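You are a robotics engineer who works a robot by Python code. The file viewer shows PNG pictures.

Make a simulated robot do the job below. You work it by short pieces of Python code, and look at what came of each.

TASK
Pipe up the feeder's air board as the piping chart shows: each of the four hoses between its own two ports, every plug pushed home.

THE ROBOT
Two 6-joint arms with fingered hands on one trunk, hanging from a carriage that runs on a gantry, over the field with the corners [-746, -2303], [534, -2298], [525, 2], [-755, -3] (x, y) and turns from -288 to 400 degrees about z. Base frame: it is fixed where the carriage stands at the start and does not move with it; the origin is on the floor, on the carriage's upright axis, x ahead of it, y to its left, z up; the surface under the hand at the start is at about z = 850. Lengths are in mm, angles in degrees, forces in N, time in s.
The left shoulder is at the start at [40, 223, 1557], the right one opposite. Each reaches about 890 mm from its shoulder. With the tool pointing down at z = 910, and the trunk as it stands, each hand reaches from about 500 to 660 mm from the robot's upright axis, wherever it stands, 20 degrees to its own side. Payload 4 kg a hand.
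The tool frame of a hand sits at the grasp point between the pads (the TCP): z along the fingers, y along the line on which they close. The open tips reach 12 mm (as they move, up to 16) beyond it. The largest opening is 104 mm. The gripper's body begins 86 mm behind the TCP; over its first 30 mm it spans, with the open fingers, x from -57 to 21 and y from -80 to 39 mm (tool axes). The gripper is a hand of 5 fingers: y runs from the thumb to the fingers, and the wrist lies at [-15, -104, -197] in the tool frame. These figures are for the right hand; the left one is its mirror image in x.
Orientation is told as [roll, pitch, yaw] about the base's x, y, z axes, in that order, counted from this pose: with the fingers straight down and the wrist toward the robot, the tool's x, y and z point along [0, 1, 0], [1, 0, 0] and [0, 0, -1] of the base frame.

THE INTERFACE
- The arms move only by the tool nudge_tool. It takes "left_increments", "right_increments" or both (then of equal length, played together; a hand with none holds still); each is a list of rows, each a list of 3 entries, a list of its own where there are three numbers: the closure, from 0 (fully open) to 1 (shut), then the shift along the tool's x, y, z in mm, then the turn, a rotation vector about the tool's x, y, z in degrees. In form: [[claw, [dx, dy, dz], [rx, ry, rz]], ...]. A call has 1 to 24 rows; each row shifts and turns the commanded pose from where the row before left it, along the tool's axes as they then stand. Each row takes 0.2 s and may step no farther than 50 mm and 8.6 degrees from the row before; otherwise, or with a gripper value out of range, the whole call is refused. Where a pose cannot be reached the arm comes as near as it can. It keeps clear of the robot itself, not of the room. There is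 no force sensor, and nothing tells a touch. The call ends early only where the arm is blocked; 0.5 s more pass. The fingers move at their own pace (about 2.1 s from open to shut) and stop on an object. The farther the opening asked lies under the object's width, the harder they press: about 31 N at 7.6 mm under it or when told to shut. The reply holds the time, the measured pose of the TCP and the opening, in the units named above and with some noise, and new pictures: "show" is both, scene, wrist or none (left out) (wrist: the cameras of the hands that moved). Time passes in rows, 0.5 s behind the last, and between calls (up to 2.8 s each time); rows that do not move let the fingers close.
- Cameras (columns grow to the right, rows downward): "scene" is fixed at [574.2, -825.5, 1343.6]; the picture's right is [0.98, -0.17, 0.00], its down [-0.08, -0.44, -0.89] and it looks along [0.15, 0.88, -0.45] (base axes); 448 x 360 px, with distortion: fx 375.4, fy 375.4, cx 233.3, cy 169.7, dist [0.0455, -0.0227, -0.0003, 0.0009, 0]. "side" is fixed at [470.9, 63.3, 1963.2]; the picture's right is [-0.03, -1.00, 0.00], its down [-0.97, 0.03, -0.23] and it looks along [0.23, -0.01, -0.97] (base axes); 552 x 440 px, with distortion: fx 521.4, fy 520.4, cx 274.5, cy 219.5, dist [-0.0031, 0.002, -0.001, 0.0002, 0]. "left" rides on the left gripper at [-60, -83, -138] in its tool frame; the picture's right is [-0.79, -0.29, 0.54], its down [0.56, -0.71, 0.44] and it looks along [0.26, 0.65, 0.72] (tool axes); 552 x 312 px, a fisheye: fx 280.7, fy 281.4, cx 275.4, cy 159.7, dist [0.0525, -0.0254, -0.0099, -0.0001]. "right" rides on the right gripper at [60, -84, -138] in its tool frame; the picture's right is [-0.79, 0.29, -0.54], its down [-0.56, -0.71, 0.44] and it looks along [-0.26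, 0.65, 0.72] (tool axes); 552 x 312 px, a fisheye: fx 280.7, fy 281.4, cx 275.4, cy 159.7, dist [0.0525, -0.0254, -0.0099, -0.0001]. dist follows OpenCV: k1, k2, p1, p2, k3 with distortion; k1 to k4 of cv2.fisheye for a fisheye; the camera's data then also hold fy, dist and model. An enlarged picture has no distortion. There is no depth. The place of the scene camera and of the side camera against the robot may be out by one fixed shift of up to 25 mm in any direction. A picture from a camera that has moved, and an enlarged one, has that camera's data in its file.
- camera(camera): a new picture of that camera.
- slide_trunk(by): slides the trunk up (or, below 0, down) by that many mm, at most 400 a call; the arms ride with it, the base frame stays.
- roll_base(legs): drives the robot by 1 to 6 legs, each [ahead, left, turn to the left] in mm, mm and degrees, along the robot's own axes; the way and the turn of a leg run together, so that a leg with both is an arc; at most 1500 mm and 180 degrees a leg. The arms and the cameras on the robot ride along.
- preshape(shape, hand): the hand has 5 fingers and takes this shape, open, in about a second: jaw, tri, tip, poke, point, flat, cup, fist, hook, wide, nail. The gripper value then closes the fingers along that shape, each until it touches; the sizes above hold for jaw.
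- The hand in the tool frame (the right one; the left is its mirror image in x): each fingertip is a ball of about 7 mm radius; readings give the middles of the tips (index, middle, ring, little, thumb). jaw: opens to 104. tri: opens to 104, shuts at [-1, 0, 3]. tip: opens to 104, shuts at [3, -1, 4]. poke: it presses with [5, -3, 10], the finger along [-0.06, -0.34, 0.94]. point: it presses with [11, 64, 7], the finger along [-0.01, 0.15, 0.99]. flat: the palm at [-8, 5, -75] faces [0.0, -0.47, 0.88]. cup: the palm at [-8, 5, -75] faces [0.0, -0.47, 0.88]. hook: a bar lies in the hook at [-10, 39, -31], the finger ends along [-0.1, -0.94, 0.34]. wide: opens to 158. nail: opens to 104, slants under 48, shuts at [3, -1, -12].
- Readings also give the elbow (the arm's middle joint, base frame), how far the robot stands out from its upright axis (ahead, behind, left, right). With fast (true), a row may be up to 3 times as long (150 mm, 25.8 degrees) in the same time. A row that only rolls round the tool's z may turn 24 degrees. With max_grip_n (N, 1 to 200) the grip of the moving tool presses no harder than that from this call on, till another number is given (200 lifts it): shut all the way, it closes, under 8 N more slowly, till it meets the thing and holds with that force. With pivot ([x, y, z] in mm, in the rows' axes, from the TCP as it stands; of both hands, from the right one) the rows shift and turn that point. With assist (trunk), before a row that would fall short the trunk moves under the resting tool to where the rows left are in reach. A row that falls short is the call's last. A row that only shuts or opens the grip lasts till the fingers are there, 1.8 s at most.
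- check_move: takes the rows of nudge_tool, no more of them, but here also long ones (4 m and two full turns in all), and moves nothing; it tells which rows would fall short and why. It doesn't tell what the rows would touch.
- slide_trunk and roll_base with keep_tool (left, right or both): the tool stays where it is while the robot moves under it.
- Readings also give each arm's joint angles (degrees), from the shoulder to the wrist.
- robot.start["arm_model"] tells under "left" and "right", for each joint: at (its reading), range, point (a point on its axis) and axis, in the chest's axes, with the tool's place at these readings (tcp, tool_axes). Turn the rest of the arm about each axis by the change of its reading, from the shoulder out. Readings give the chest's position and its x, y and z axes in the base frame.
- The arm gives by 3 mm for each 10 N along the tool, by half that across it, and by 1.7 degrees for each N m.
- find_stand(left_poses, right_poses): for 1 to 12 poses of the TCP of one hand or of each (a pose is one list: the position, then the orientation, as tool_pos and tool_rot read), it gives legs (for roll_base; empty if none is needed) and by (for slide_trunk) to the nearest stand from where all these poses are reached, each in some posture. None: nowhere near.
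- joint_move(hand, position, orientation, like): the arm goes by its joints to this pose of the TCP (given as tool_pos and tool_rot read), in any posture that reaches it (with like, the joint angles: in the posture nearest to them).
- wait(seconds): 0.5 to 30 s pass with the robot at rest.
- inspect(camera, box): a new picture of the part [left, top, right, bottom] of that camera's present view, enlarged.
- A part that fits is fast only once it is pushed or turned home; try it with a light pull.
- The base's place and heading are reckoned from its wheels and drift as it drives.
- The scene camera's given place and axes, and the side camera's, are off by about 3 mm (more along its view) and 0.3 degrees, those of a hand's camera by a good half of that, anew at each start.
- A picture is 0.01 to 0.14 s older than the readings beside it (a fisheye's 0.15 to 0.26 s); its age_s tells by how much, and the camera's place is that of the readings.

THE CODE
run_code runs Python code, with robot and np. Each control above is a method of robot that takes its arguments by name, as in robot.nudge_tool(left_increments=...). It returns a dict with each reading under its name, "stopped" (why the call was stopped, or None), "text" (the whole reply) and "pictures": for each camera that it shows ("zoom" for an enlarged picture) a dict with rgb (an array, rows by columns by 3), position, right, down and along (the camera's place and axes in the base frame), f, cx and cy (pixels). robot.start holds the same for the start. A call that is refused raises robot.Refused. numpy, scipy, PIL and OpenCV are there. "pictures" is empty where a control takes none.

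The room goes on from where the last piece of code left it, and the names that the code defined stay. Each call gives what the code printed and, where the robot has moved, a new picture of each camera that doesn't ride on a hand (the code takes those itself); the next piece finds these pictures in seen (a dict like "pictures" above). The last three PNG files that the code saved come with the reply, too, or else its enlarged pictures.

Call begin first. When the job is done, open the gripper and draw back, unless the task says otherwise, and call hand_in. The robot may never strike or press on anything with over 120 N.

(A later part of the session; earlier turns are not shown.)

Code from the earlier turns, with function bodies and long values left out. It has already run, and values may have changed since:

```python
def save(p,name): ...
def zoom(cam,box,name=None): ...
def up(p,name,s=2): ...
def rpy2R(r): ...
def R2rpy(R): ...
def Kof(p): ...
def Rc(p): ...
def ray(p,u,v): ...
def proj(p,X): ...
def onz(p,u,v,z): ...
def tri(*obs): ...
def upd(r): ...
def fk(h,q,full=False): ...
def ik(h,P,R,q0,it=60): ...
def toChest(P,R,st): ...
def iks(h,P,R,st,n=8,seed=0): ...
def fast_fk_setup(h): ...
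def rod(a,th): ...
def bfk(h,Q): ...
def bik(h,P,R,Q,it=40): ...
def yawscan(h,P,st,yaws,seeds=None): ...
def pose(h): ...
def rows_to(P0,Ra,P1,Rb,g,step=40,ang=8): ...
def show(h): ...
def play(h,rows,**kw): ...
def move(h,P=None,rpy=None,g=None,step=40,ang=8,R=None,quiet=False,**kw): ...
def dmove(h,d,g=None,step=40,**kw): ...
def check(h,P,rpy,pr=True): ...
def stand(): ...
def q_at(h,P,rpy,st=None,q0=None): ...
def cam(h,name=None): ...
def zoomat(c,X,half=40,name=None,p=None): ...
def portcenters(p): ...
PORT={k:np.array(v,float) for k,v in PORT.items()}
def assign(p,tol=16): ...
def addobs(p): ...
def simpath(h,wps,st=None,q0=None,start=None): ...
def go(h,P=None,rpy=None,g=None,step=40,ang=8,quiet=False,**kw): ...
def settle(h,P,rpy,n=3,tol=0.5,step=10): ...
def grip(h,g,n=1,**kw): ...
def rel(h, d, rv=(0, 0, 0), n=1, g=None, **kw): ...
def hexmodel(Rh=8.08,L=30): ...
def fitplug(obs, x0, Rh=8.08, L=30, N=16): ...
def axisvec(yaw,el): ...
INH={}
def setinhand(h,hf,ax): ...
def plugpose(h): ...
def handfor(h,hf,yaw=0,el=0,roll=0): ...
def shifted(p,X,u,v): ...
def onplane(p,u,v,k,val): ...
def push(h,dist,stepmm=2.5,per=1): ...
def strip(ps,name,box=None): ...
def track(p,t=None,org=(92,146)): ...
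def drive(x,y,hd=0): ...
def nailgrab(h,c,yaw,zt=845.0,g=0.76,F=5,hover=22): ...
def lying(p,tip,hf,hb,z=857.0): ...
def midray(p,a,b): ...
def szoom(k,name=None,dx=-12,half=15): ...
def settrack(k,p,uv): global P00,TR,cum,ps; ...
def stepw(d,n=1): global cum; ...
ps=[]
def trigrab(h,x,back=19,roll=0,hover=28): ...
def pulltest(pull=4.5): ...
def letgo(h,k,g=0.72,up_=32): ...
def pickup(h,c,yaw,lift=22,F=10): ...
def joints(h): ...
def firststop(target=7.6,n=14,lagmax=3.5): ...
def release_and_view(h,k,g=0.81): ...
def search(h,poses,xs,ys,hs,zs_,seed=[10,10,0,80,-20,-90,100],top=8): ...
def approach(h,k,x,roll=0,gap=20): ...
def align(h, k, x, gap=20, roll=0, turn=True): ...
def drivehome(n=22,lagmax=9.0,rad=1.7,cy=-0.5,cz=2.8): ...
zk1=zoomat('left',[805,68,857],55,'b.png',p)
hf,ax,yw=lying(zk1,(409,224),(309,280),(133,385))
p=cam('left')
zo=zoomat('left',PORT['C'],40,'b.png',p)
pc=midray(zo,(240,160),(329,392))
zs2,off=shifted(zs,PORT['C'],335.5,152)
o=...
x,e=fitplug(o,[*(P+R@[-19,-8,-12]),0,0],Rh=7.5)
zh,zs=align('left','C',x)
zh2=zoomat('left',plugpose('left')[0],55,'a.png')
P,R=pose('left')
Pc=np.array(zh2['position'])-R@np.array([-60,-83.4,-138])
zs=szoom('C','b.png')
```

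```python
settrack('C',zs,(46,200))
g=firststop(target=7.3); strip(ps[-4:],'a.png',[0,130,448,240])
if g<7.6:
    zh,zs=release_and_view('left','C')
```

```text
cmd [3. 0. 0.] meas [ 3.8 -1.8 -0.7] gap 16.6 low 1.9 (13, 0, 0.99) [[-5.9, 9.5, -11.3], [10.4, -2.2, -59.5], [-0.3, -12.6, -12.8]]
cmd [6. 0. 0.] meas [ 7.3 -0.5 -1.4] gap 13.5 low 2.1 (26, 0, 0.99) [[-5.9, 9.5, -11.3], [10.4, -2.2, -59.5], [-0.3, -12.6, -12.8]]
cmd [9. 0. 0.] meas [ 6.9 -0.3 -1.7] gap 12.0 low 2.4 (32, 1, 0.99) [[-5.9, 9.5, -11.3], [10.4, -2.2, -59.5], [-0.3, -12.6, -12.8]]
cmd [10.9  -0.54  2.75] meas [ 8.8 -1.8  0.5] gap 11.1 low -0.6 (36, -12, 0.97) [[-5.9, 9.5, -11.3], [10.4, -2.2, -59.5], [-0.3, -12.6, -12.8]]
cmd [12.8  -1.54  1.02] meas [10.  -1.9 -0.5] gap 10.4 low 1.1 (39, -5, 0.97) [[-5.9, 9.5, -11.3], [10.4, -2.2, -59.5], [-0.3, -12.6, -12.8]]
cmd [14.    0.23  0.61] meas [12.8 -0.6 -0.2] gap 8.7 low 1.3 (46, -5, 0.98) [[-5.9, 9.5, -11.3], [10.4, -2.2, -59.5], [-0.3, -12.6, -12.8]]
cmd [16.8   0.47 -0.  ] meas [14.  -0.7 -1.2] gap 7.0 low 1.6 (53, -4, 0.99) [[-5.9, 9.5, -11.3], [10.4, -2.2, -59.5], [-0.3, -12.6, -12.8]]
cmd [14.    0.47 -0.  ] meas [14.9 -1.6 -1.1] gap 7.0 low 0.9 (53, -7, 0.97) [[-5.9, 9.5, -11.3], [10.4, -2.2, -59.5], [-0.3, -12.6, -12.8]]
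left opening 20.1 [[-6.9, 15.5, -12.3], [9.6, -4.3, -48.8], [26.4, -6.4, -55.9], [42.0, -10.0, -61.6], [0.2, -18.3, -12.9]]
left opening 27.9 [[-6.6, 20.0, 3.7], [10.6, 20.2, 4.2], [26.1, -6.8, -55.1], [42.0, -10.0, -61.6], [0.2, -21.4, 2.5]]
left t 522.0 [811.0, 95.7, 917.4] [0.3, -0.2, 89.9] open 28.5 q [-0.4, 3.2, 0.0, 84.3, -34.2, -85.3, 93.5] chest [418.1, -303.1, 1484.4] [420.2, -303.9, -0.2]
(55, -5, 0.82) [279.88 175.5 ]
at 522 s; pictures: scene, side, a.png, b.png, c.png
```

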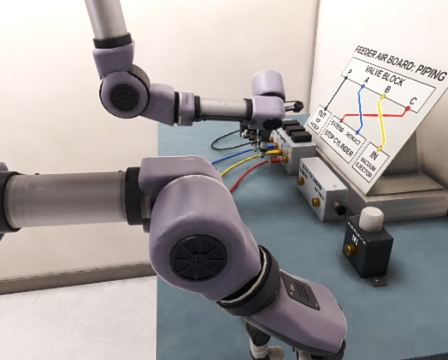

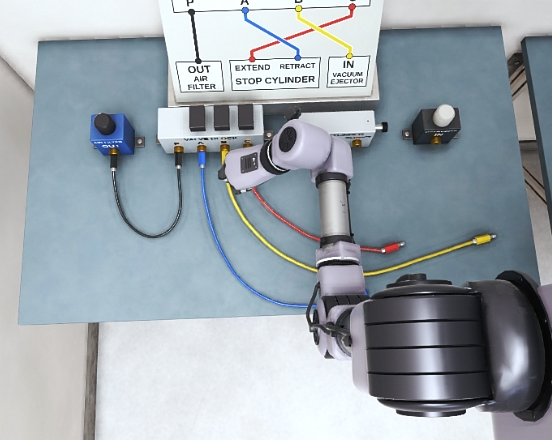

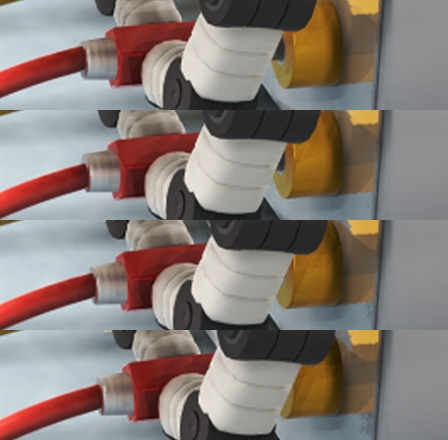

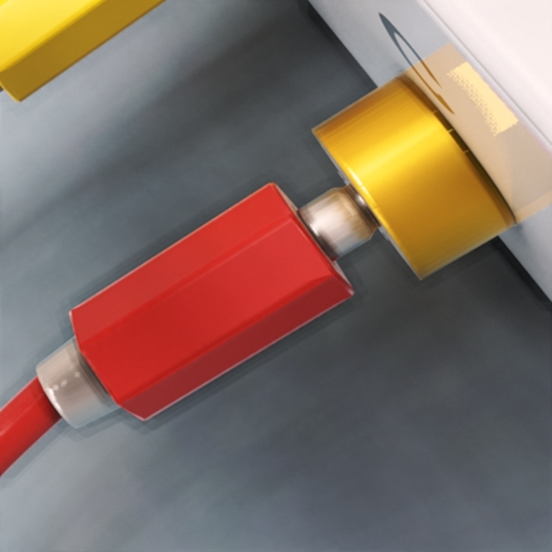

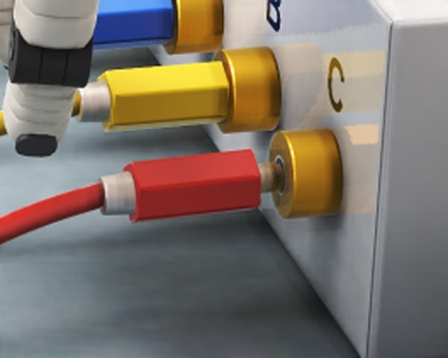

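```python
pc=midray(zh,(312,131),(421,279)); print('port',tri((zh,*pc),(zs,280,175)))
o=[(zh,'f',274,182),(zh,'f',294,212),(zh,'f',337,269),(zh,'f',354,294),(zh,'b',70,311),(zh,'b',80,346),(zh,'b',118,404),(zh,'b',144,421),(zs,'fe',102,194),(zs,'fc',259,180)]
x,e=fitplug(o,[*(PORT['C']-[7,0,0]),0,4],Rh=7.5); print(x,e)
P,R=pose('left'); print('pose diff',zh['position']-R@np.array([-60,-83.4,-138])-P)
trigrab('left',x,roll=0)
zh=zoomat('left',PORT['C']-[20,0,0],55,'b.png'); zs=szoom('C','c.png')
```

```text
port (array([876.93,  92.33, 885.77]), array([0.01, 0.01]))
[870.55  91.94 885.7   -0.5    2.47  27.96] 0.42694290652957695
pose diff [ 0.92 -0.31  1.51]
left t 524.8 [852.3, 94.8, 889.0] [-0.1, -0.2, 90.1] open 28.5 q [7.3, 2.6, 0.0, 69.6, -35.3, -79.1, 97.6] chest [418.1, -303.1, 1484.4] [420.2, -303.9, -0.2]
aim [851.57  94.71 887.38]
left opening 8.9 [[-5.5, 9.9, 4.1], [10.3, 9.5, 3.9], [26.2, -7.4, -62.0], [42.2, -10.3, -66.7], [0.7, -13.8, 3.7]]
left opening 7.8 [[-5.5, 9.9, 4.1], [9.7, 10.0, 3.0], [27.1, -4.6, -64.8], [43.6, -7.2, -70.4], [-0.6, -12.5, 2.3]]
at 527 s; pictures: scene, side, b.png, c.png
```

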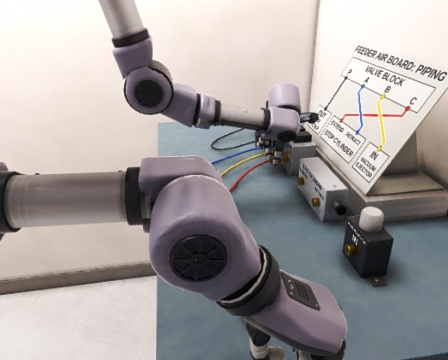

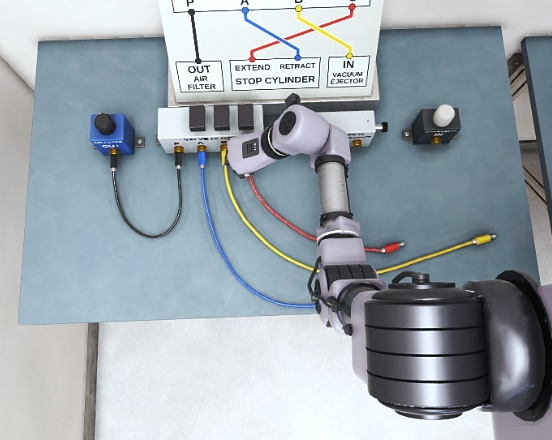

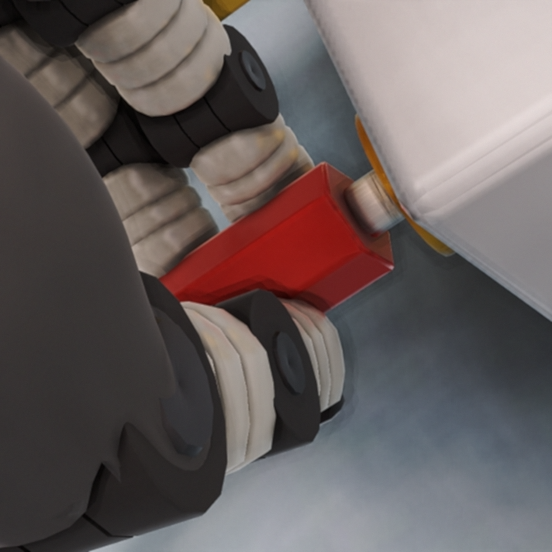

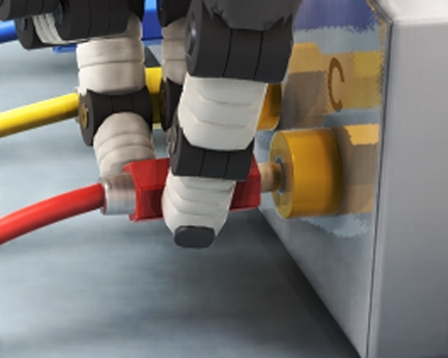

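```python
settrack('C',zs,(102,195))
g=drivehome(cz=3.0)
strip(ps[-4:],'a.png',[0,130,448,240])
```

```text
cmd [2.5  0.33 0.83] meas [0.3 0.2 0.1] gap 6.5 low 1.2 (-1, -1, 0.98) [[-5.5, 9.9, 4.1], [9.7, 10.0, 3.0], [0.9, -12.0, 2.0]]
cmd [5.   0.01 2.41] meas [0.8 1.6 0.8] gap 6.5 low 0.5 (-1, -4, 0.98) [[-5.5, 9.9, 4.1], [9.7, 10.0, 3.0], [0.9, -12.0, 2.0]]
cmd [ 7.5  -1.4   2.98] meas [ 3.3  0.8 -0.2] gap 5.3 low 0.8 (4, -3, 0.98) [[-5.5, 9.9, 4.1], [9.7, 10.0, 3.0], [0.9, -12.0, 2.0]]
cmd [10.   -1.4   1.49] meas [ 3.1  1.5 -0.5] gap 4.6 low 1.3 (7, -1, 0.99) [[-5.5, 9.9, 4.1], [9.7, 10.0, 3.0], [0.9, -12.0, 2.0]]
cmd [11.2   0.02  1.04] meas [ 3.5  1.9 -0.8] gap 4.8 low 1.5 (6, 0, 0.98) [[-5.6, 10.1, 3.8], [9.7, 10.0, 3.0], [1.3, -13.2, 2.6]]
cmd [12.4   1.13  2.83] meas [ 3.7  2.5 -0.2] gap 4.8 low 1.3 (6, -1, 0.98) [[-5.6, 10.1, 3.8], [9.7, 10.0, 3.0], [1.3, -13.2, 2.6]]
cmd [13.2   0.03  4.87] meas [3.6 2.  1.3] gap 3.6 low 0.2 (11, -6, 0.98) [[-5.6, 10.1, 3.8], [9.7, 10.0, 3.0], [1.3, -13.2, 2.6]]
cmd [13.2  -1.88  4.51] meas [6.3 1.2 0.7] gap 0.9 low 0.4 (22, -6, 0.99) [[-6.4, 10.1, 4.1], [9.7, 10.0, 3.0], [0.3, -13.0, 2.6]]
cmd [13.95 -1.88  2.71] meas [5.7 0.8 1.7] gap 0.2 low 1.2 (25, -3, 0.95) [[-6.4, 10.1, 4.1], [9.7, 10.0, 3.0], [0.3, -13.0, 2.6]]
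cmd [15.15  0.02  2.08] meas [ 7.5  1.  -0.9] gap 0.2 low 1.4 (25, -2, 0.98) [[-6.4, 10.1, 4.1], [9.7, 10.0, 3.0], [0.3, -13.0, 2.6]]
cmd [16.2   1.2   3.75] meas [7.9 2.3 0.3] gap -0.3 low 0.5 (27, -6, 0.98) [[-6.5, 9.0, 3.6], [9.7, 10.0, 3.0], [0.3, -13.0, 2.6]]
cmd [17.23  0.03  5.41] meas [7.3 1.3 1.3] gap -0.8 low -0.4 (29, -10, 0.98) [[-5.9, 10.2, 4.4], [9.7, 10.0, 3.0], [0.3, -13.0, 2.6]]
cmd [17.23 -1.88  4.89] meas [7.2 1.2 1.3] gap -0.8 low -0.4 (29, -10, 0.98) [[-5.9, 10.2, 4.4], [10.0, 9.7, 3.7], [0.3, -13.0, 2.6]]
at 534 s; pictures: scene, side, a.png
```

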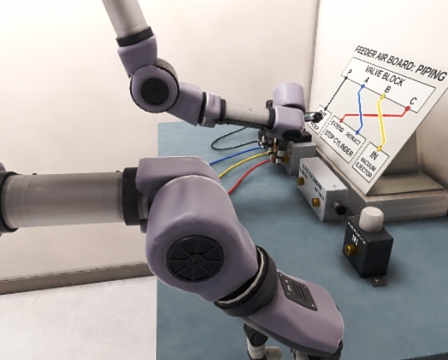

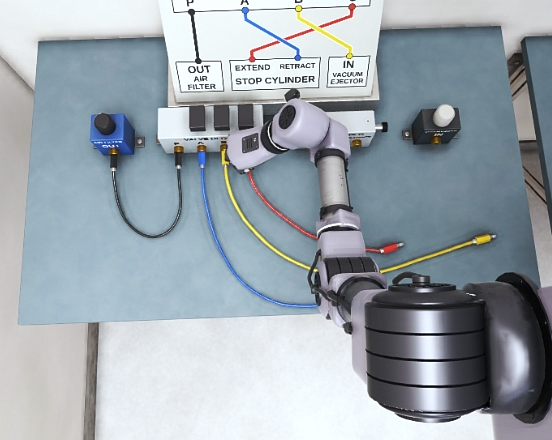

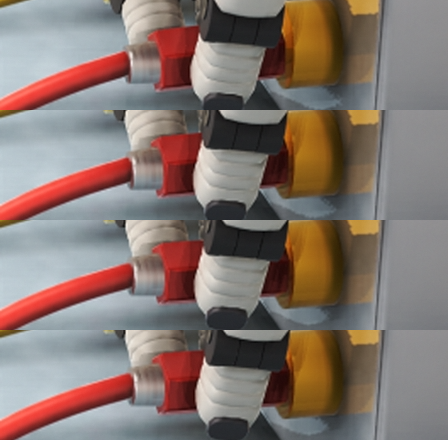

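```python
pulltest(); letgo('left','C',g=0.75)
go('left',[780,60,1000],[0,0,50],step=30)
```

```text
cmd [6.2 1.2 1.8] meas [7.7 0.  1.4] gap -0.8 low 0.0 (29, -8, 0.98) [[-6.2, 9.0, 4.4], [10.1, 9.6, 2.7], [-1.9, -12.9, 1.2]]
cmd [3.2 1.2 0.8] meas [7.2 0.  1.3] gap -0.8 low 0.3 (29, -7, 0.98) [[-6.2, 9.0, 4.4], [10.1, 9.6, 2.7], [-1.7, -13.1, 1.8]]
cmd [7.2 1.2 1.8] meas [7.6 0.  1.2] gap -0.8 low 0.3 (29, -7, 0.97) [[-6.2, 9.0, 4.4], [10.1, 9.6, 2.7], [-1.4, -13.7, 2.6]]
left opening 26.5 [[-6.6, 20.4, 4.4], [9.4, 20.0, 4.5], [25.8, -7.2, -55.7], [42.3, -9.0, -61.9], [-0.3, -20.9, 2.9]]
left t 539.4 [813.9, 96.6, 922.9] [-0.2, -0.2, 90.0] open 26.5 q [-0.2, 3.2, 0.0, 84.8, -34.1, -85.6, 93.4] chest [419.0, -302.4, 1483.9] [420.2, -303.9, -0.2]
(29, -14, 0.73)
left t 541.1 [779.3, 59.3, 997.7] [0.0, -0.2, 50.0] open 26.5 q [-16.1, 3.4, 0.0, 115.4, -26.0, -76.1, 53.0] chest [418.9, -302.3, 1483.9] [420.2, -303.9, -0.2]
at 541 s; pictures: scene, side, b.png, c.png
```

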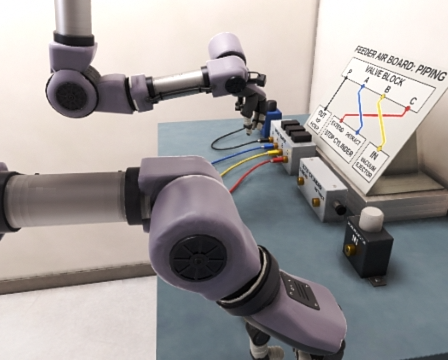

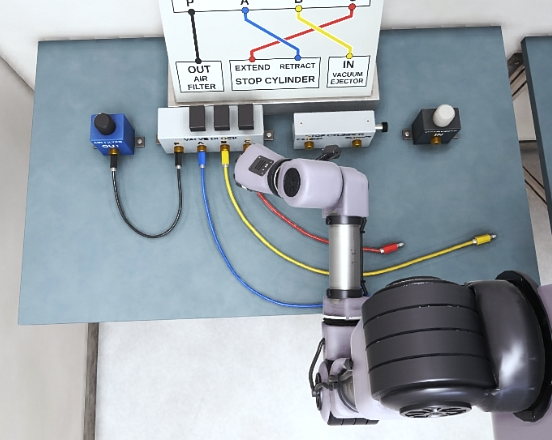

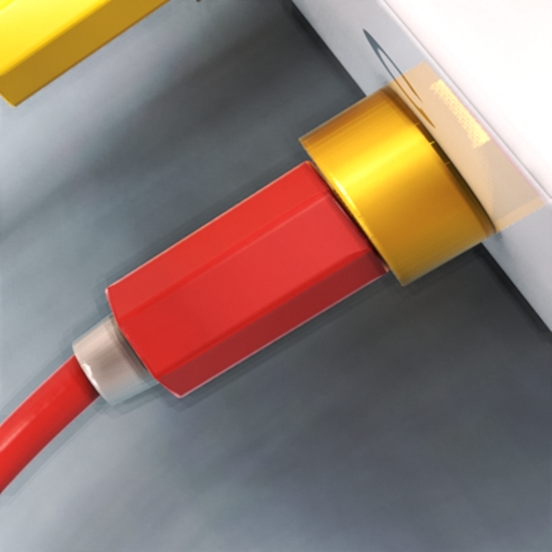

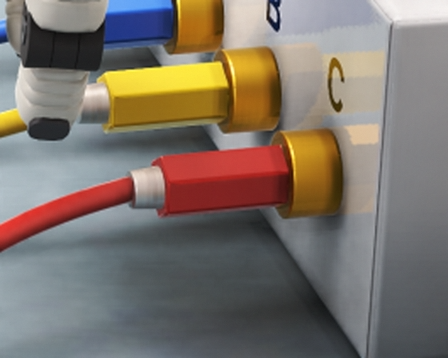

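```python
go('right',[720,-600,1060],[0,0,-10],step=30); pa=cam('right','a.png')
zq=zoom('side',[340,200,430,272],'b.png')
for st in [(330,-470,0,1440),(350,-470,0,1440),(330,-450,0,1400),(350,-450,0,1483)]:
    print(st,[q_at('left',P,[0,0,y],st) for P,y in [([657,-212,845],30),([657,-212,900],30),([790,-42,874],108),([858,-42,887],90)]])
```

```text
right t 542.4 [719.7, -601.3, 1061.2] [0.2, -0.5, -9.9] open 27.3 q [-30.3, 4.6, 0.0, 140.1, -3.9, -73.1, 13.2] chest [418.8, -302.4, 1483.9] [420.2, -303.9, -0.2]
(330, -470, 0, 1440) [([-24, -11, 100, -34, -45, 40], True, 67), ([-25, -14, 112, -31, -54, 31], True, 78), ([18, 5, 60, -30, -90, 109], True, 92), ([25, 5, 52, -33, -78, 95], True, 81)]
(350, -470, 0, 1440) [([-27, -12, 102, -34, -44, 40], True, 65), ([-28, -15, 114, -31, -52, 31], True, 76), ([14, 6, 66, -30, -92, 108], True, 99), ([21, 5, 59, -32, -80, 94], True, 90)]
(330, -450, 0, 1400) [([-25, -18, 108, -35, -50, 32], True, 73), ([-25, -22, 119, -34, -58, 23], True, 78), ([17, 4, 70, -32, -98, 105], True, 103), ([24, 3, 62, -34, -86, 91], True, 95)]
(350, -450, 0, 1483) [([-25, -12, 91, -42, -37, 49], True, 52), ([-27, -16, 104, -37, -44, 37], True, 65), ([16, 3, 56, -32, -85, 114], True, 86), ([23, 3, 48, -36, -73, 100], True, 75)]
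at 542 s; pictures: scene, side, a.png, b.png
```

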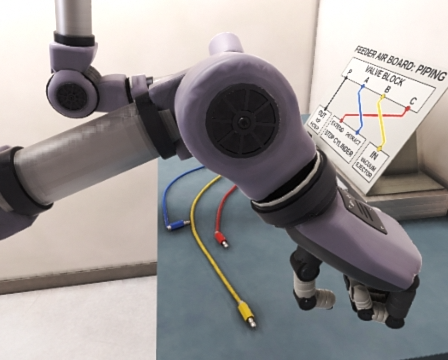

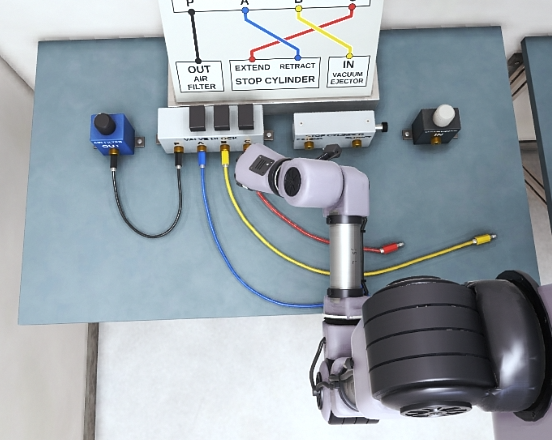

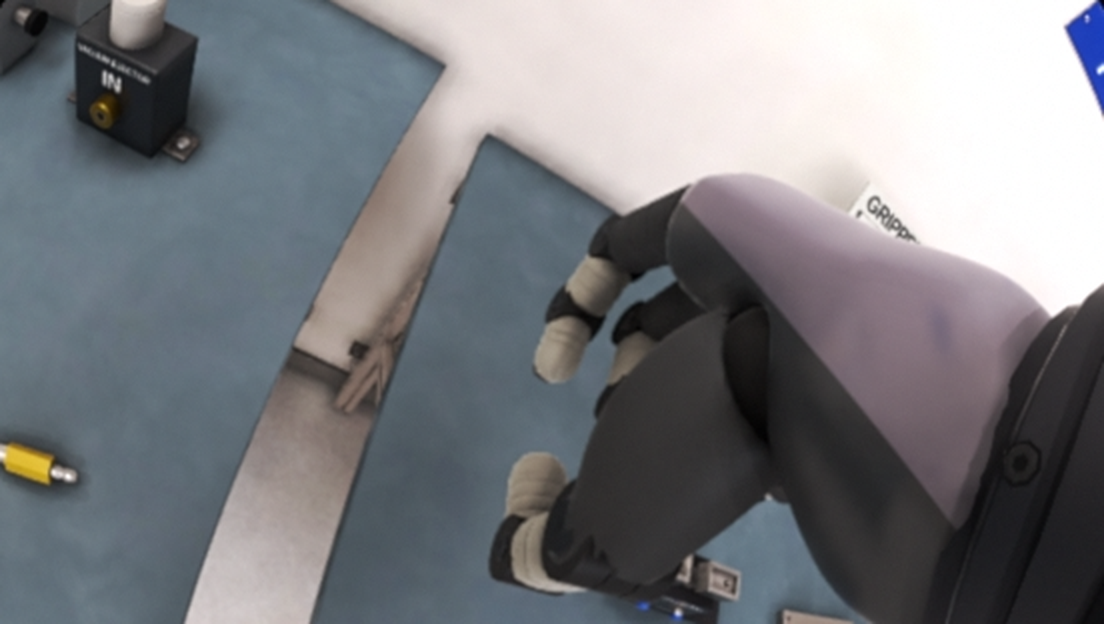

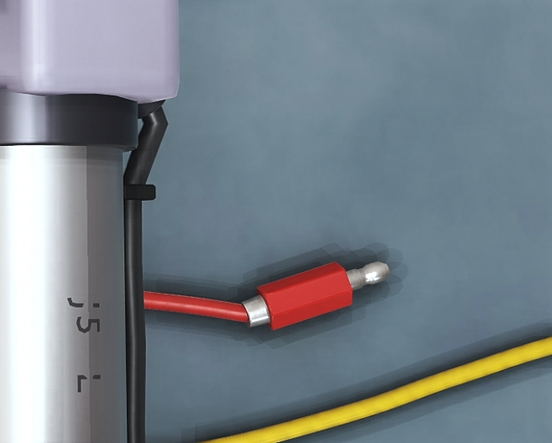

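```python
for uv in [(320,301),(340,306),(358,290),(400,308)]: print([onz(pa,*uv,z).round() for z in (855,900,950)])
for st in [(330,-500,0,1440),(350,-510,0,1440),(330,-510,0,1420)]:
    print(st,[q_at('left',P,[0,0,y],st) for P,y in [([657,-212,862],18),([657,-212,900],18),([730,-190,845],60),([790,-42,874],108),([858,-42,887],90),([592,-155,845],115),([858,-147,887],90)]])
print(q_at('right',[600,-745,1010],[0,0,0],(335,-505,0,1440)))
```

```text
[array([ 723., -821.,  855.]), array([ 713., -783.,  900.]), array([ 702., -740.,  950.])]
[array([ 722., -865.,  855.]), array([ 712., -821.,  900.]), array([ 701., -772.,  950.])]
[array([ 756., -906.,  855.]), array([ 742., -857.,  900.]), array([ 726., -802.,  950.])]
[array([  738., -1037.,   855.]), array([ 726., -970.,  900.]), array([ 713., -896.,  950.])]
(330, -500, 0, 1440) [([-25, -3, 108, -17, -47, 23], True, 80), ([-26, -3, 115, -15, -54, 21], True, 86), ([-7, -7, 85, -43, -63, 73], True, 87), ([19, 9, 59, -27, -88, 108], True, 88), ([26, 8, 50, -31, -76, 94], True, 77), ([-14, -5, 92, -38, -95, 117], True, 110), ([24, -2, 54, -40, -82, 98], True, 85)]
(350, -510, 0, 1440) [([-29, -1, 109, -15, -46, 25], True, 79), ([-30, -1, 117, -14, -53, 22], True, 86), ([-10, -5, 88, -41, -63, 72], True, 86), ([15, 10, 64, -26, -89, 107], True, 94), ([22, 10, 56, -29, -78, 93], True, 86), ([-17, -4, 95, -37, -95, 117], True, 107), ([20, -2, 61, -39, -83, 96], True, 93)]
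(330, -510, 0, 1420) [([-26, -1, 112, -14, -51, 23], True, 85), ([-26, -1, 119, -13, -58, 21], True, 87), ([-7, -6, 90, -40, -66, 70], True, 90), ([19, 10, 63, -26, -91, 106], True, 93), ([26, 10, 55, -29, -79, 91], True, 83), ([-14, -4, 96, -37, -98, 114], True, 108), ([24, -2, 59, -39, -85, 95], True, 91)]
([-35, -15, 144, -5, -71, -13], True, 55)
at 542 s; pictures: none, as the robot has not moved
```

```python
go('right',[708,-585,1034],[0,0,0],step=30)
go('left',[770,40,1010],[0,0,25],step=30)
upd(robot.slide_trunk(by=-44)); drive(340,-304); drive(340,-510)
grip('left',0.8,1)
go('left',[657,-175,905],[0,0,20],step=30); upd(robot.wait(seconds=0.5))
p=cam('left','a.png'); zk1=zoomat('left',[650,-212,857],70,'b.png',p)
```

```text
right t 543.1 [707.6, -583.3, 1033.8] [0.2, 0.0, 0.1] open 27.3 q [-33.5, 4.4, 0.0, 138.0, 2.0, -67.4, 3.2] chest [419.0, -302.2, 1483.9] [420.2, -303.8, -0.2]
left t 544.4 [770.3, 39.2, 1010.1] [0.2, 0.2, 24.7] open 26.5 q [-22.2, 9.3, 0.0, 123.8, -10.2, -69.4, 31.8] chest [419.0, -302.4, 1483.9] [420.2, -303.8, -0.2]
left t 547.8 [691.0, 41.8, 966.6] [0.1, 0.3, 24.8] open 26.5 q [-22.3, 9.4, 0.0, 123.8, -10.1, -69.4, 32.0] chest [339.1, -301.6, 1438.6] [340.5, -305.3, -0.2]
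right t 547.8 [628.7, -583.6, 988.5] [0.3, 0.0, 0.0] open 27.3 q [-33.4, 4.6, 0.0, 138.0, 2.1, -67.4, 3.5] chest [339.1, -301.6, 1438.6] [340.5, -305.3, -0.2]
left t 550.9 [690.1, -162.8, 966.6] [0.1, 0.3, 24.8] open 26.5 q [-22.3, 9.4, 0.0, 123.8, -10.1, -69.4, 32.0] chest [339.5, -506.8, 1439.8] [340.2, -506.5, -0.3]
right t 550.9 [627.8, -788.6, 990.2] [0.3, 0.0, 0.0] open 27.3 q [-33.4, 4.6, 0.0, 138.0, 2.1, -67.4, 3.5] chest [339.5, -506.8, 1439.8] [340.2, -506.5, -0.3]
left opening 20.2 [[-7.5, 17.5, 4.5], [10.1, 18.5, 3.9], [26.0, -6.9, -55.3], [42.5, -10.1, -62.4], [-0.1, -18.9, 3.1]]
left t 553.1 [656.1, -174.9, 905.0] [0.1, 0.0, 19.9] open 20.3 q [-29.0, 7.1, 0.0, 116.8, -11.0, -54.3, 29.2] chest [339.5, -506.8, 1439.8] [340.2, -506.5, -0.3]
at 554 s; pictures: scene, side, a.png, b.png
```

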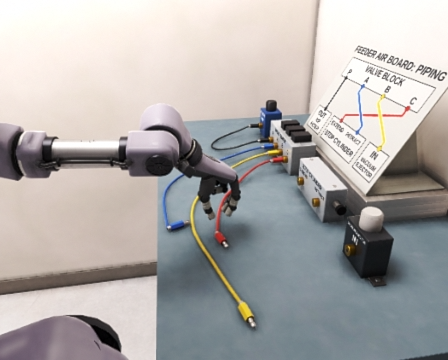

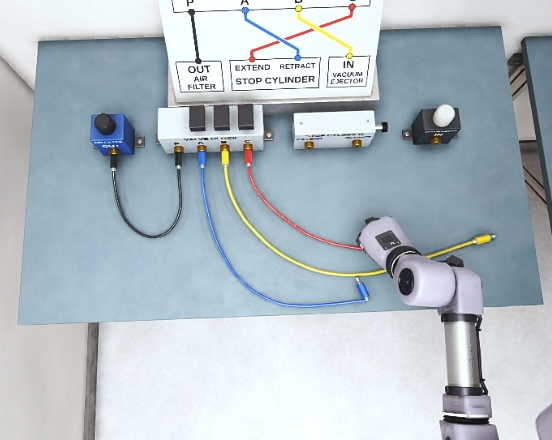

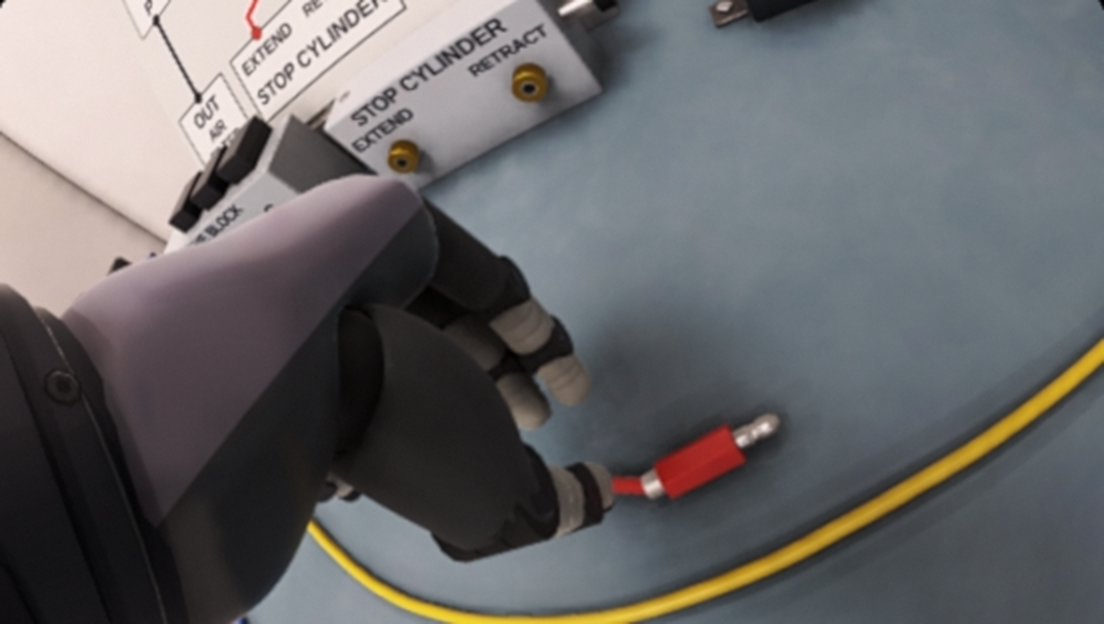

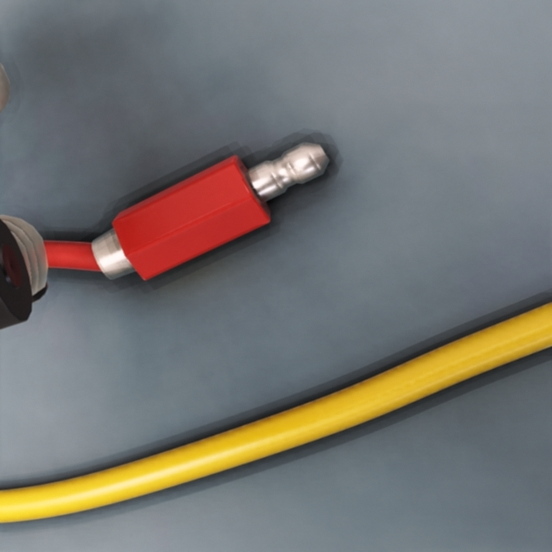

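```python
PORT['EXT']=np.array([877,-43,885.3]);PORT['RET']=np.array([877,-148,885.3]);PORT['IN']=np.array([877,-321,885.3])
OBS={k:[] for k in PORT}
for k in ('EXT','RET'): print(addobs(zoomat('left',PORT[k],35,None,p)),[onz(*o,885.3) for o in OBS[k]])
hf,ax,yw=lying(zk1,(325,156),(252,190),(128,248)); print(onz(zk1,270,425,853.5))
def trislide(h,c,yaw,d,turn,g=0.76):
    go(h,[c[0],c[1],885],[0,0,yaw],g=g,step=20,quiet=True); move(h,[c[0],c[1],868],[0,0,yaw],step=8,quiet=True); P,_=pose(h); rel(h,[c[0]-P[0],c[1]-P[1],862.3-P[2]],n=2); show(h)
    grip(h,1.0,3,max_grip_n=5)
    rel(h,d,rv=[0,0,turn],n=int(max(np.linalg.norm(d)/6,abs(turn)/4))+1); show(h)
    grip(h,g,2); rel(h,[0,0,45],n=3)
trislide('left',hf-15*ax,yw+90,[58,8,0],22)
upd(robot.preshape(shape='nail',hand='left')); grip('left',0.76,2)
c=hf-15*ax+[58,8,0]; go('left',[c[0]-18,c[1]+22,893],[0,0,yw+90+22+12],step=20); upd(robot.wait(seconds=0.5))
p=cam('left','a.png'); zk1=zoomat('left',c,60,'b.png',p)
```

```text
{'EXT': (np.float64(286.1), np.float64(304.3))} [array([876.74, -40.12, 885.3 ])]
{'RET': (np.float64(262.4), np.float64(311.7))} [array([ 877.05, -143.81,  885.3 ])]
tip [ 664.11 -232.07  857.  ] hf [ 659.87 -216.46  857.  ] hb [ 652.04 -187.85  857.  ] yaw -74.7
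[ 616.27 -210.86  853.5 ]
left t 556.0 [654.6, -199.5, 862.7] [-0.3, -0.4, 15.4] open 24.1 q [-28.1, 2.5, 0.0, 109.3, -11.4, -45.8, 23.1] chest [339.7, -507.5, 1439.0] [340.2, -506.5, -0.3]
left opening 10.3 [[-5.1, 12.2, 4.3], [10.2, 12.5, 4.5], [26.0, -6.6, -60.7], [42.1, -8.6, -65.9], [0.7, -14.5, 2.9]]
left t 560.0 [711.7, -192.1, 864.2] [-0.2, -0.2, 37.6] open 9.1 q [-16.2, -2.3, 0.0, 99.0, -28.8, -54.7, 47.6] chest [339.6, -507.5, 1439.0] [340.2, -506.5, -0.3]
left opening 24.3 [[-6.7, 20.1, 4.1], [9.4, 19.8, 4.1], [26.1, -6.9, -55.1], [42.5, -10.6, -62.1], [0.4, -21.1, 2.9]]
left opening 24.2 [[-8.3, 18.3, -11.8], [9.7, -4.1, -46.7], [25.8, -6.6, -55.3], [42.5, -10.6, -62.1], [-0.1, -20.7, -13.0]]
left t 566.9 [694.8, -173.4, 893.6] [0.0, 0.2, 49.3] open 24.1 q [-17.4, -2.0, 0.0, 105.0, -31.8, -64.9, 56.4] chest [339.8, -507.6, 1439.0] [340.2, -506.5, -0.3]
at 567 s; pictures: scene, side, a.png, b.png
```

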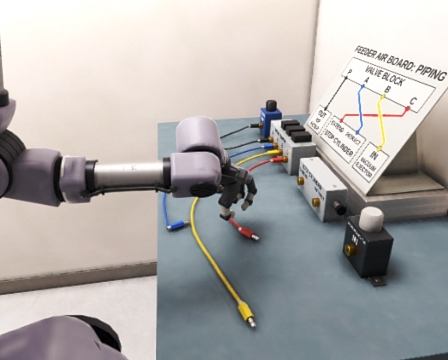

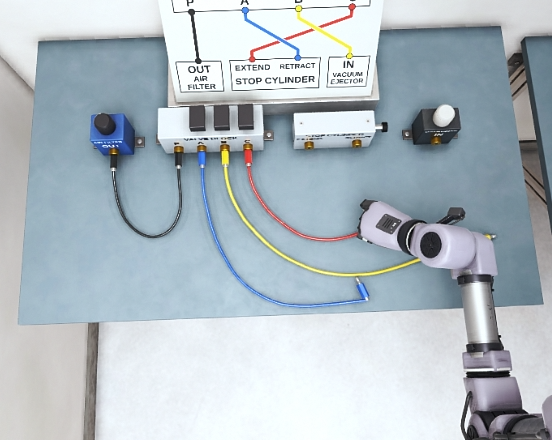

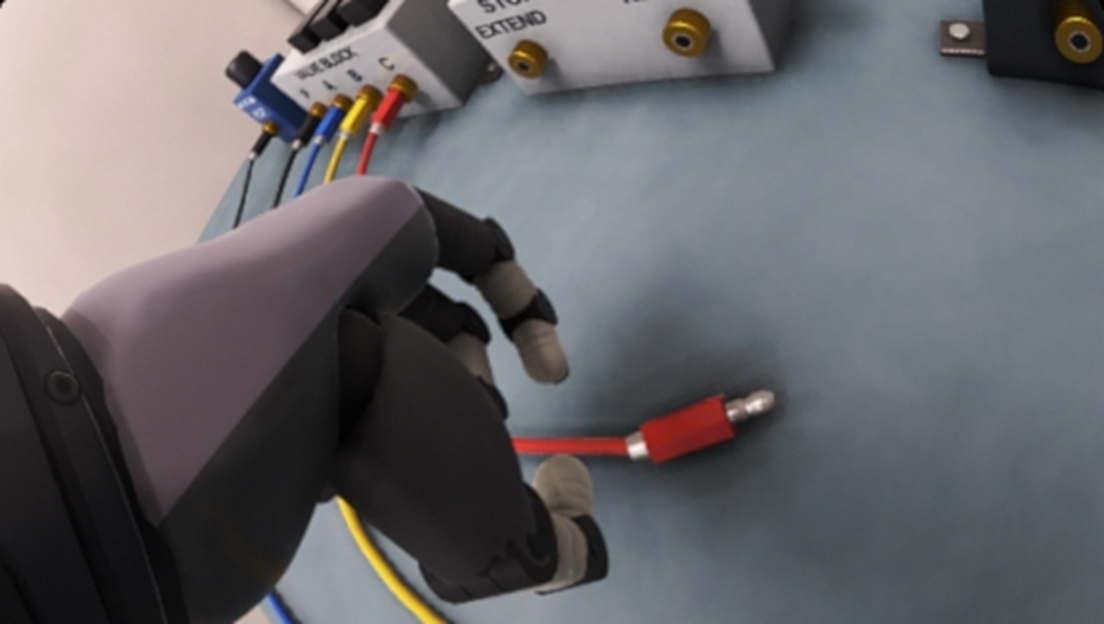

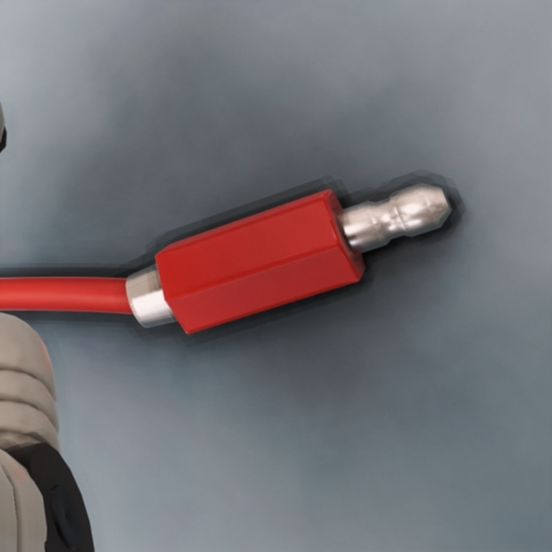

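```python
for k in ('EXT','RET'): print(addobs(zoomat('left',PORT[k],30,None,p)),[onz(*o,885.3) for o in OBS[k]])
PORT['EXT']=np.array([877,-41,885.3]);PORT['RET']=np.array([877,-145,885.3])
hf,ax,yw=lying(zk1,(448,205),(346,233),(172,292))
pickup('left',hf-17*ax,yw+90+12,lift=28,F=14)
go('left',[770,-140,876],[0,0,80],step=10,ang=5)
go('left',[785,-42,874],[0,0,109],step=10,ang=5); upd(robot.wait(seconds=0.5))
P,R=pose('left'); p=cam('left')
zh=zoomat('left',P+R@[-19,-8,-12],55,'a.png',p); zo=zoomat('left',PORT['EXT'],40,'b.png',p); print(zh['position'],zo['position'])
zs=zoomat('scene',PORT['EXT']-[35,0,0],24,'c.png')
```

```text
{'EXT': (np.float64(271.0), np.float64(305.0))} [array([876.74, -40.12, 885.3 ]), array([875.22, -41.98, 885.3 ])]
{'RET': (np.float64(241.5), np.float64(261.4))} [array([ 877.05, -143.81,  885.3 ]), array([ 875.58, -145.24,  885.3 ])]
tip [ 730.96 -220.28  857.  ] hf [ 722.35 -207.11  857.  ] hb [ 704.26 -182.9   857.  ] yaw -54.5
left t 570.2 [710.1, -191.0, 845.7] [-0.1, -0.5, 47.1] open 24.4 q [-14.7, -4.1, 0.0, 93.2, -36.7, -55.6, 60.4] chest [339.8, -507.4, 1439.0] [340.2, -506.5, -0.3]
left opening 13.9 [[-7.3, 10.5, -13.4], [10.1, -3.7, -49.7], [25.3, -7.0, -57.6], [41.8, -10.3, -63.8], [-0.2, -16.1, -14.2]]
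left opening 9.2 [[-6.9, 8.3, -12.9], [9.4, -3.3, -58.2], [26.7, -4.2, -65.1], [42.8, -7.3, -70.0], [0.9, -13.7, -12.8]]
left t 574.0 [708.9, -189.9, 874.0] [-0.1, -0.5, 47.1] open 8.5 q [-15.3, -4.6, 0.0, 99.5, -35.0, -60.2, 56.4] chest [339.8, -507.5, 1439.0] [340.2, -506.5, -0.3]
[[-6.9, 8.3, -12.9], [9.4, -3.3, -58.2], [28.0, -5.7, -66.0], [42.7, -7.0, -71.1], [0.9, -13.7, -12.8]]
left t 576.1 [770.0, -140.9, 876.7] [0.3, 0.3, 80.1] open 8.0 q [3.2, -0.6, 0.0, 81.0, -37.4, -79.9, 85.5] chest [339.7, -507.6, 1439.0] [340.2, -506.5, -0.3]
left t 578.8 [784.8, -41.8, 874.1] [0.0, 0.3, 108.9] open 8.0 q [16.2, 10.0, 0.0, 62.7, -25.6, -89.9, 108.0] chest [339.7, -507.6, 1439.0] [340.2, -506.5, -0.3]
[ 868.  -102.4 1012.4] [ 868.  -102.4 1012.4]
at 579 s; pictures: scene, side, a.png, b.png, c.png
```

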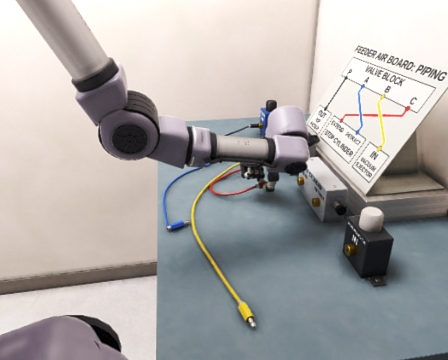

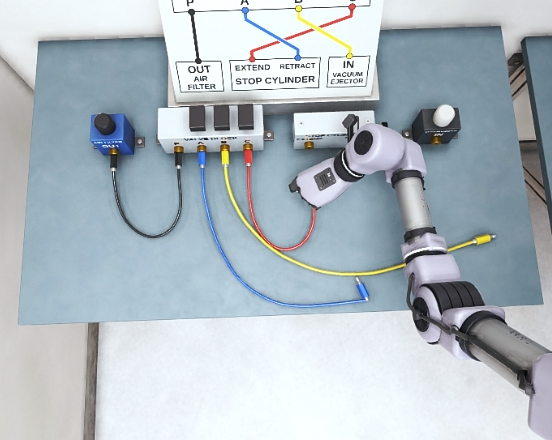

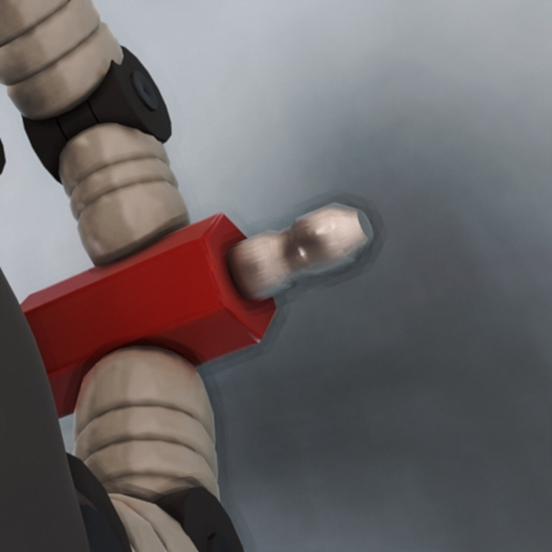

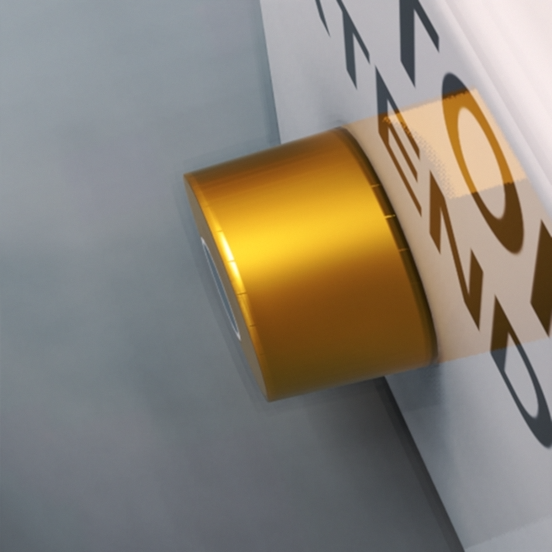

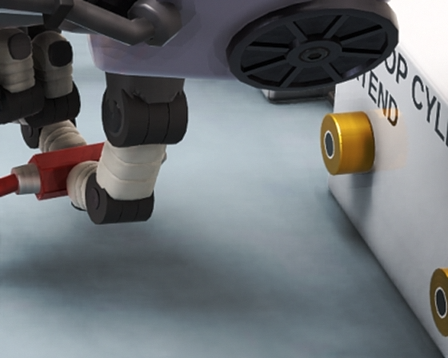

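```python
LASTPIC=zh
pc=midray(zo,(184,175),(268,402)); PORT['EXT']=onz(zo,*pc,885.3); print(PORT['EXT'])
zs2,off=shifted(zs,PORT['EXT'],329.5,145); print(off)
o=[(zh,'tip',365,224),(zh,'f',221,213),(zh,'f',205,235),(zh,'f',223,302),(zh,'f',259,341),(zh,'f',276,308),(zh,'b',30,294),(zs2,'tip',167,157),(zs2,'fe',14,181)]
x,e=fitplug(o,[*(P+R@[-19,-8,-12]),0,0],Rh=7.5); print(x,e)
zh,zs=align('left','EXT',x,roll=-4)
```

```text
[875.04 -41.38 885.3 ]
[-2.56 -4.32 -9.32]
[802.94 -41.8  885.23  -0.82   6.21   9.07] 0.8481815813328909
in hand (array([-18.07,  -4.32, -11.24]), array([-0.94, -0.34, -0.11]))
shift [51.02 -0.49  2.3 ] turn [-3.95  6.24  0.61]
hand cam: tip if unslipped [401.07 234.8 ]
left t 582.8 [836.4, -42.3, 877.7] [7.0, 1.7, 109.9] open 7.9 q [34.1, 9.5, 0.0, 36.0, -24.8, -86.2, 106.6] chest [339.9, -507.5, 1439.0] [340.2, -506.5, -0.3]
scene: port, tip, ferrule [[285.44 184.13]
 [267.15 185.7 ]
 [ 22.46 206.75]]
at 583 s; pictures: scene, side, a.png, b.png
```

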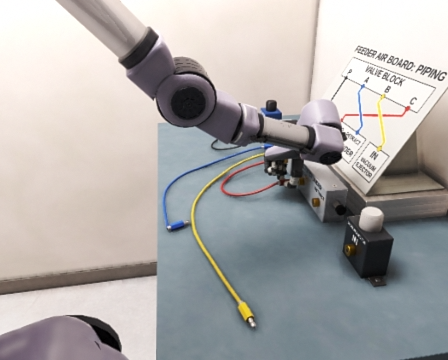

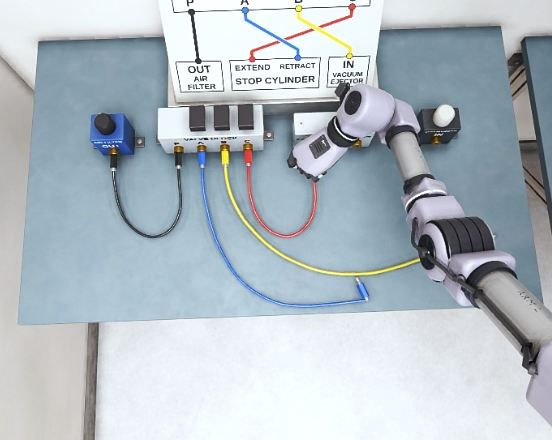

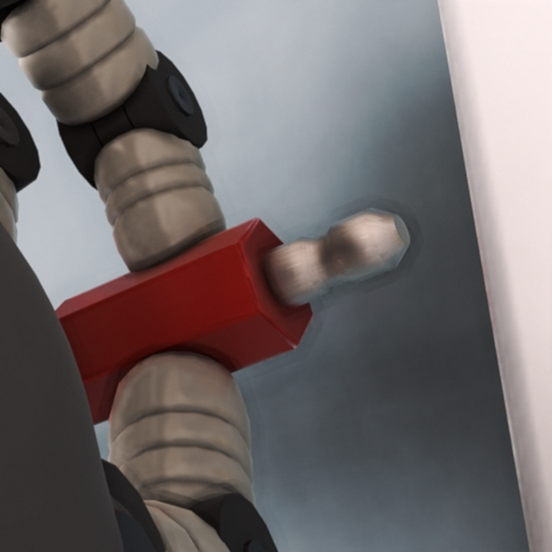

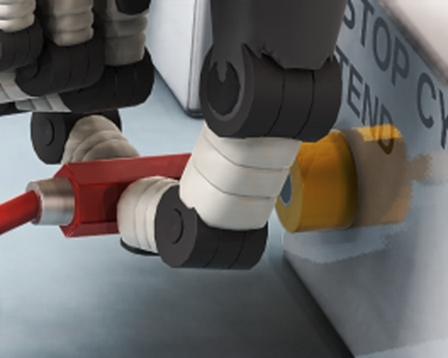

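```python
rel('left',[0,0.6,-1.3]); zs=szoom('EXT','b.png'); settrack('EXT',zs,(31,208))
g=firststop(target=7.0,n=10); strip(ps[-4:],'a.png',[0,140,448,250])
```

```text
cmd [3. 0. 0.] meas [ 2.5 -0.8 -0.3] gap 14.5 low 0.3 (17, -2, 0.98) [[-7.2, 9.7, -10.9], [10.8, -2.8, -58.3], [0.2, -13.3, -14.1]]
cmd [ 6.   -0.07  0.  ] meas [ 5.2 -1.  -1.3] gap 14.5 low 0.5 (17, -1, 0.98) [[-7.2, 9.7, -10.9], [10.8, -2.8, -58.3], [0.2, -13.3, -14.1]]
cmd [ 9.   -0.35  2.22] meas [ 8.  -2.1  2. ] gap 10.9 low -1.5 (34, -12, 0.91) [[-7.2, 8.8, -10.3], [10.8, -2.8, -58.3], [0.2, -13.3, -14.1]]
cmd [12.   -0.38  2.33] meas [8.6 0.4 0.3] gap 10.4 low -0.8 (36, -9, 0.97) [[-6.9, 9.5, -11.6], [10.8, -2.8, -58.3], [0.8, -12.7, -14.2]]
cmd [12.6  -1.73  1.52] meas [ 9.6 -1.9 -0.5] gap 9.8 low 1.2 (39, 0, 0.96) [[-6.9, 9.5, -11.6], [10.8, -2.8, -58.3], [0.8, -12.7, -14.2]]
cmd [13.6   0.2   0.69] meas [10.  -1.9 -0.6] gap 9.6 low 1.4 (40, 1, 0.96) [[-6.9, 9.5, -11.6], [10.8, -2.8, -58.3], [0.8, -12.7, -14.2]]
cmd [14.    0.46  2.88] meas [10.3 -1.4  0.4] gap 9.3 low -0.5 (41, -8, 0.97) [[-6.9, 9.5, -11.6], [10.8, -2.8, -58.3], [0.8, -12.7, -14.2]]
cmd [14.3  -1.55  2.92] meas [10.2 -1.9  0.8] gap 8.9 low -0.7 (43, -9, 0.96) [[-6.9, 9.5, -11.6], [10.8, -2.8, -58.3], [-0.1, -13.1, -14.0]]
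cmd [14.3  -1.26  1.13] meas [10.4 -1.4  0.1] gap 8.9 low 1.4 (43, 1, 0.96) [[-6.9, 9.5, -11.6], [10.8, -2.8, -58.3], [-0.1, -13.1, -14.0]]
cmd [14.4   0.64  1.72] meas [11.8 -0.8 -1.1] gap 8.9 low 0.8 (43, -2, 0.96) [[-6.9, 9.5, -11.6], [10.8, -2.8, -58.3], [1.4, -13.2, -13.9]]
at 589 s; pictures: scene, side, b.png, a.png
```

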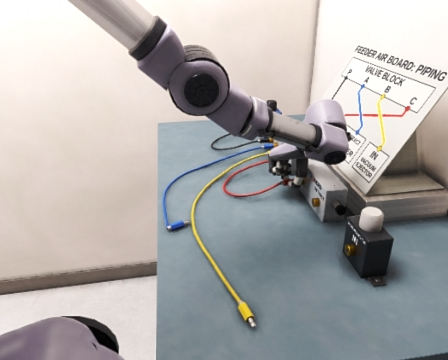

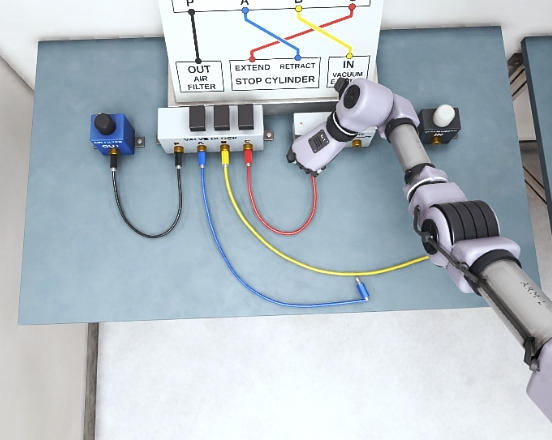

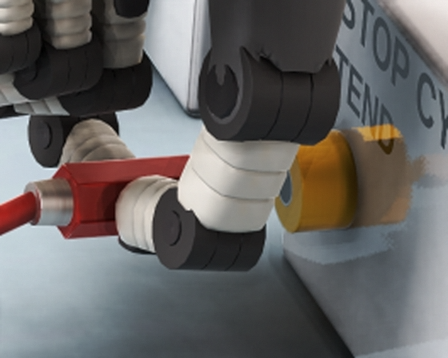

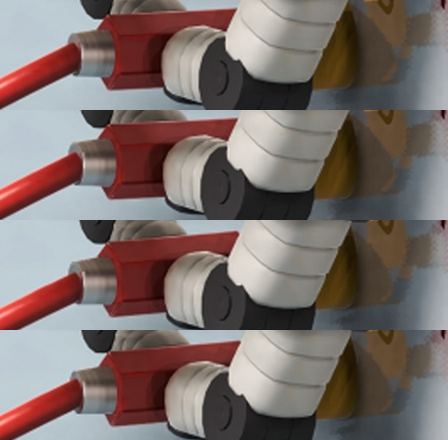

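```python
z=szoom('EXT','a.png'); zoomat('left',PORT['EXT']-[14,0,0],45,'b.png'); show('left')
```

```text
left t 588.9 [848.8, -42.1, 874.1] [7.1, 1.7, 109.9] open 7.9 q [38.9, 9.3, 0.0, 27.1, -25.7, -82.5, 108.0] chest [339.6, -506.5, 1439.9] [340.2, -506.6, -0.3]
at 589 s; pictures: a.png, b.png
```

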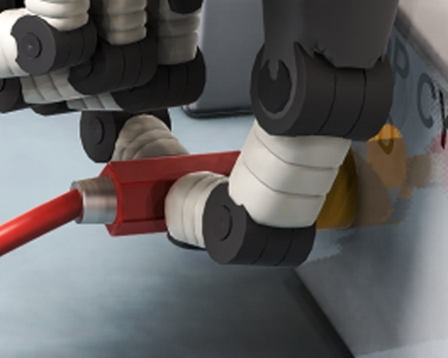

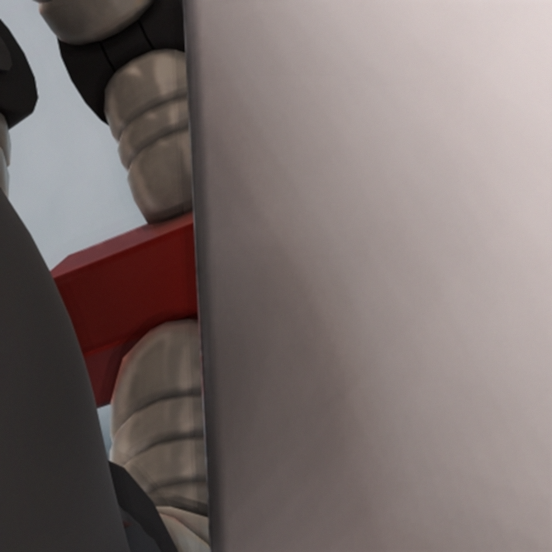

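```python
p=cam('left','a.png'); print(p['position']); cam('scene','b.png'); cam('side','c.png')
```

```text
[ 948.1  -90.5 1008.7]
at 589 s; pictures: a.png, b.png, c.png
```

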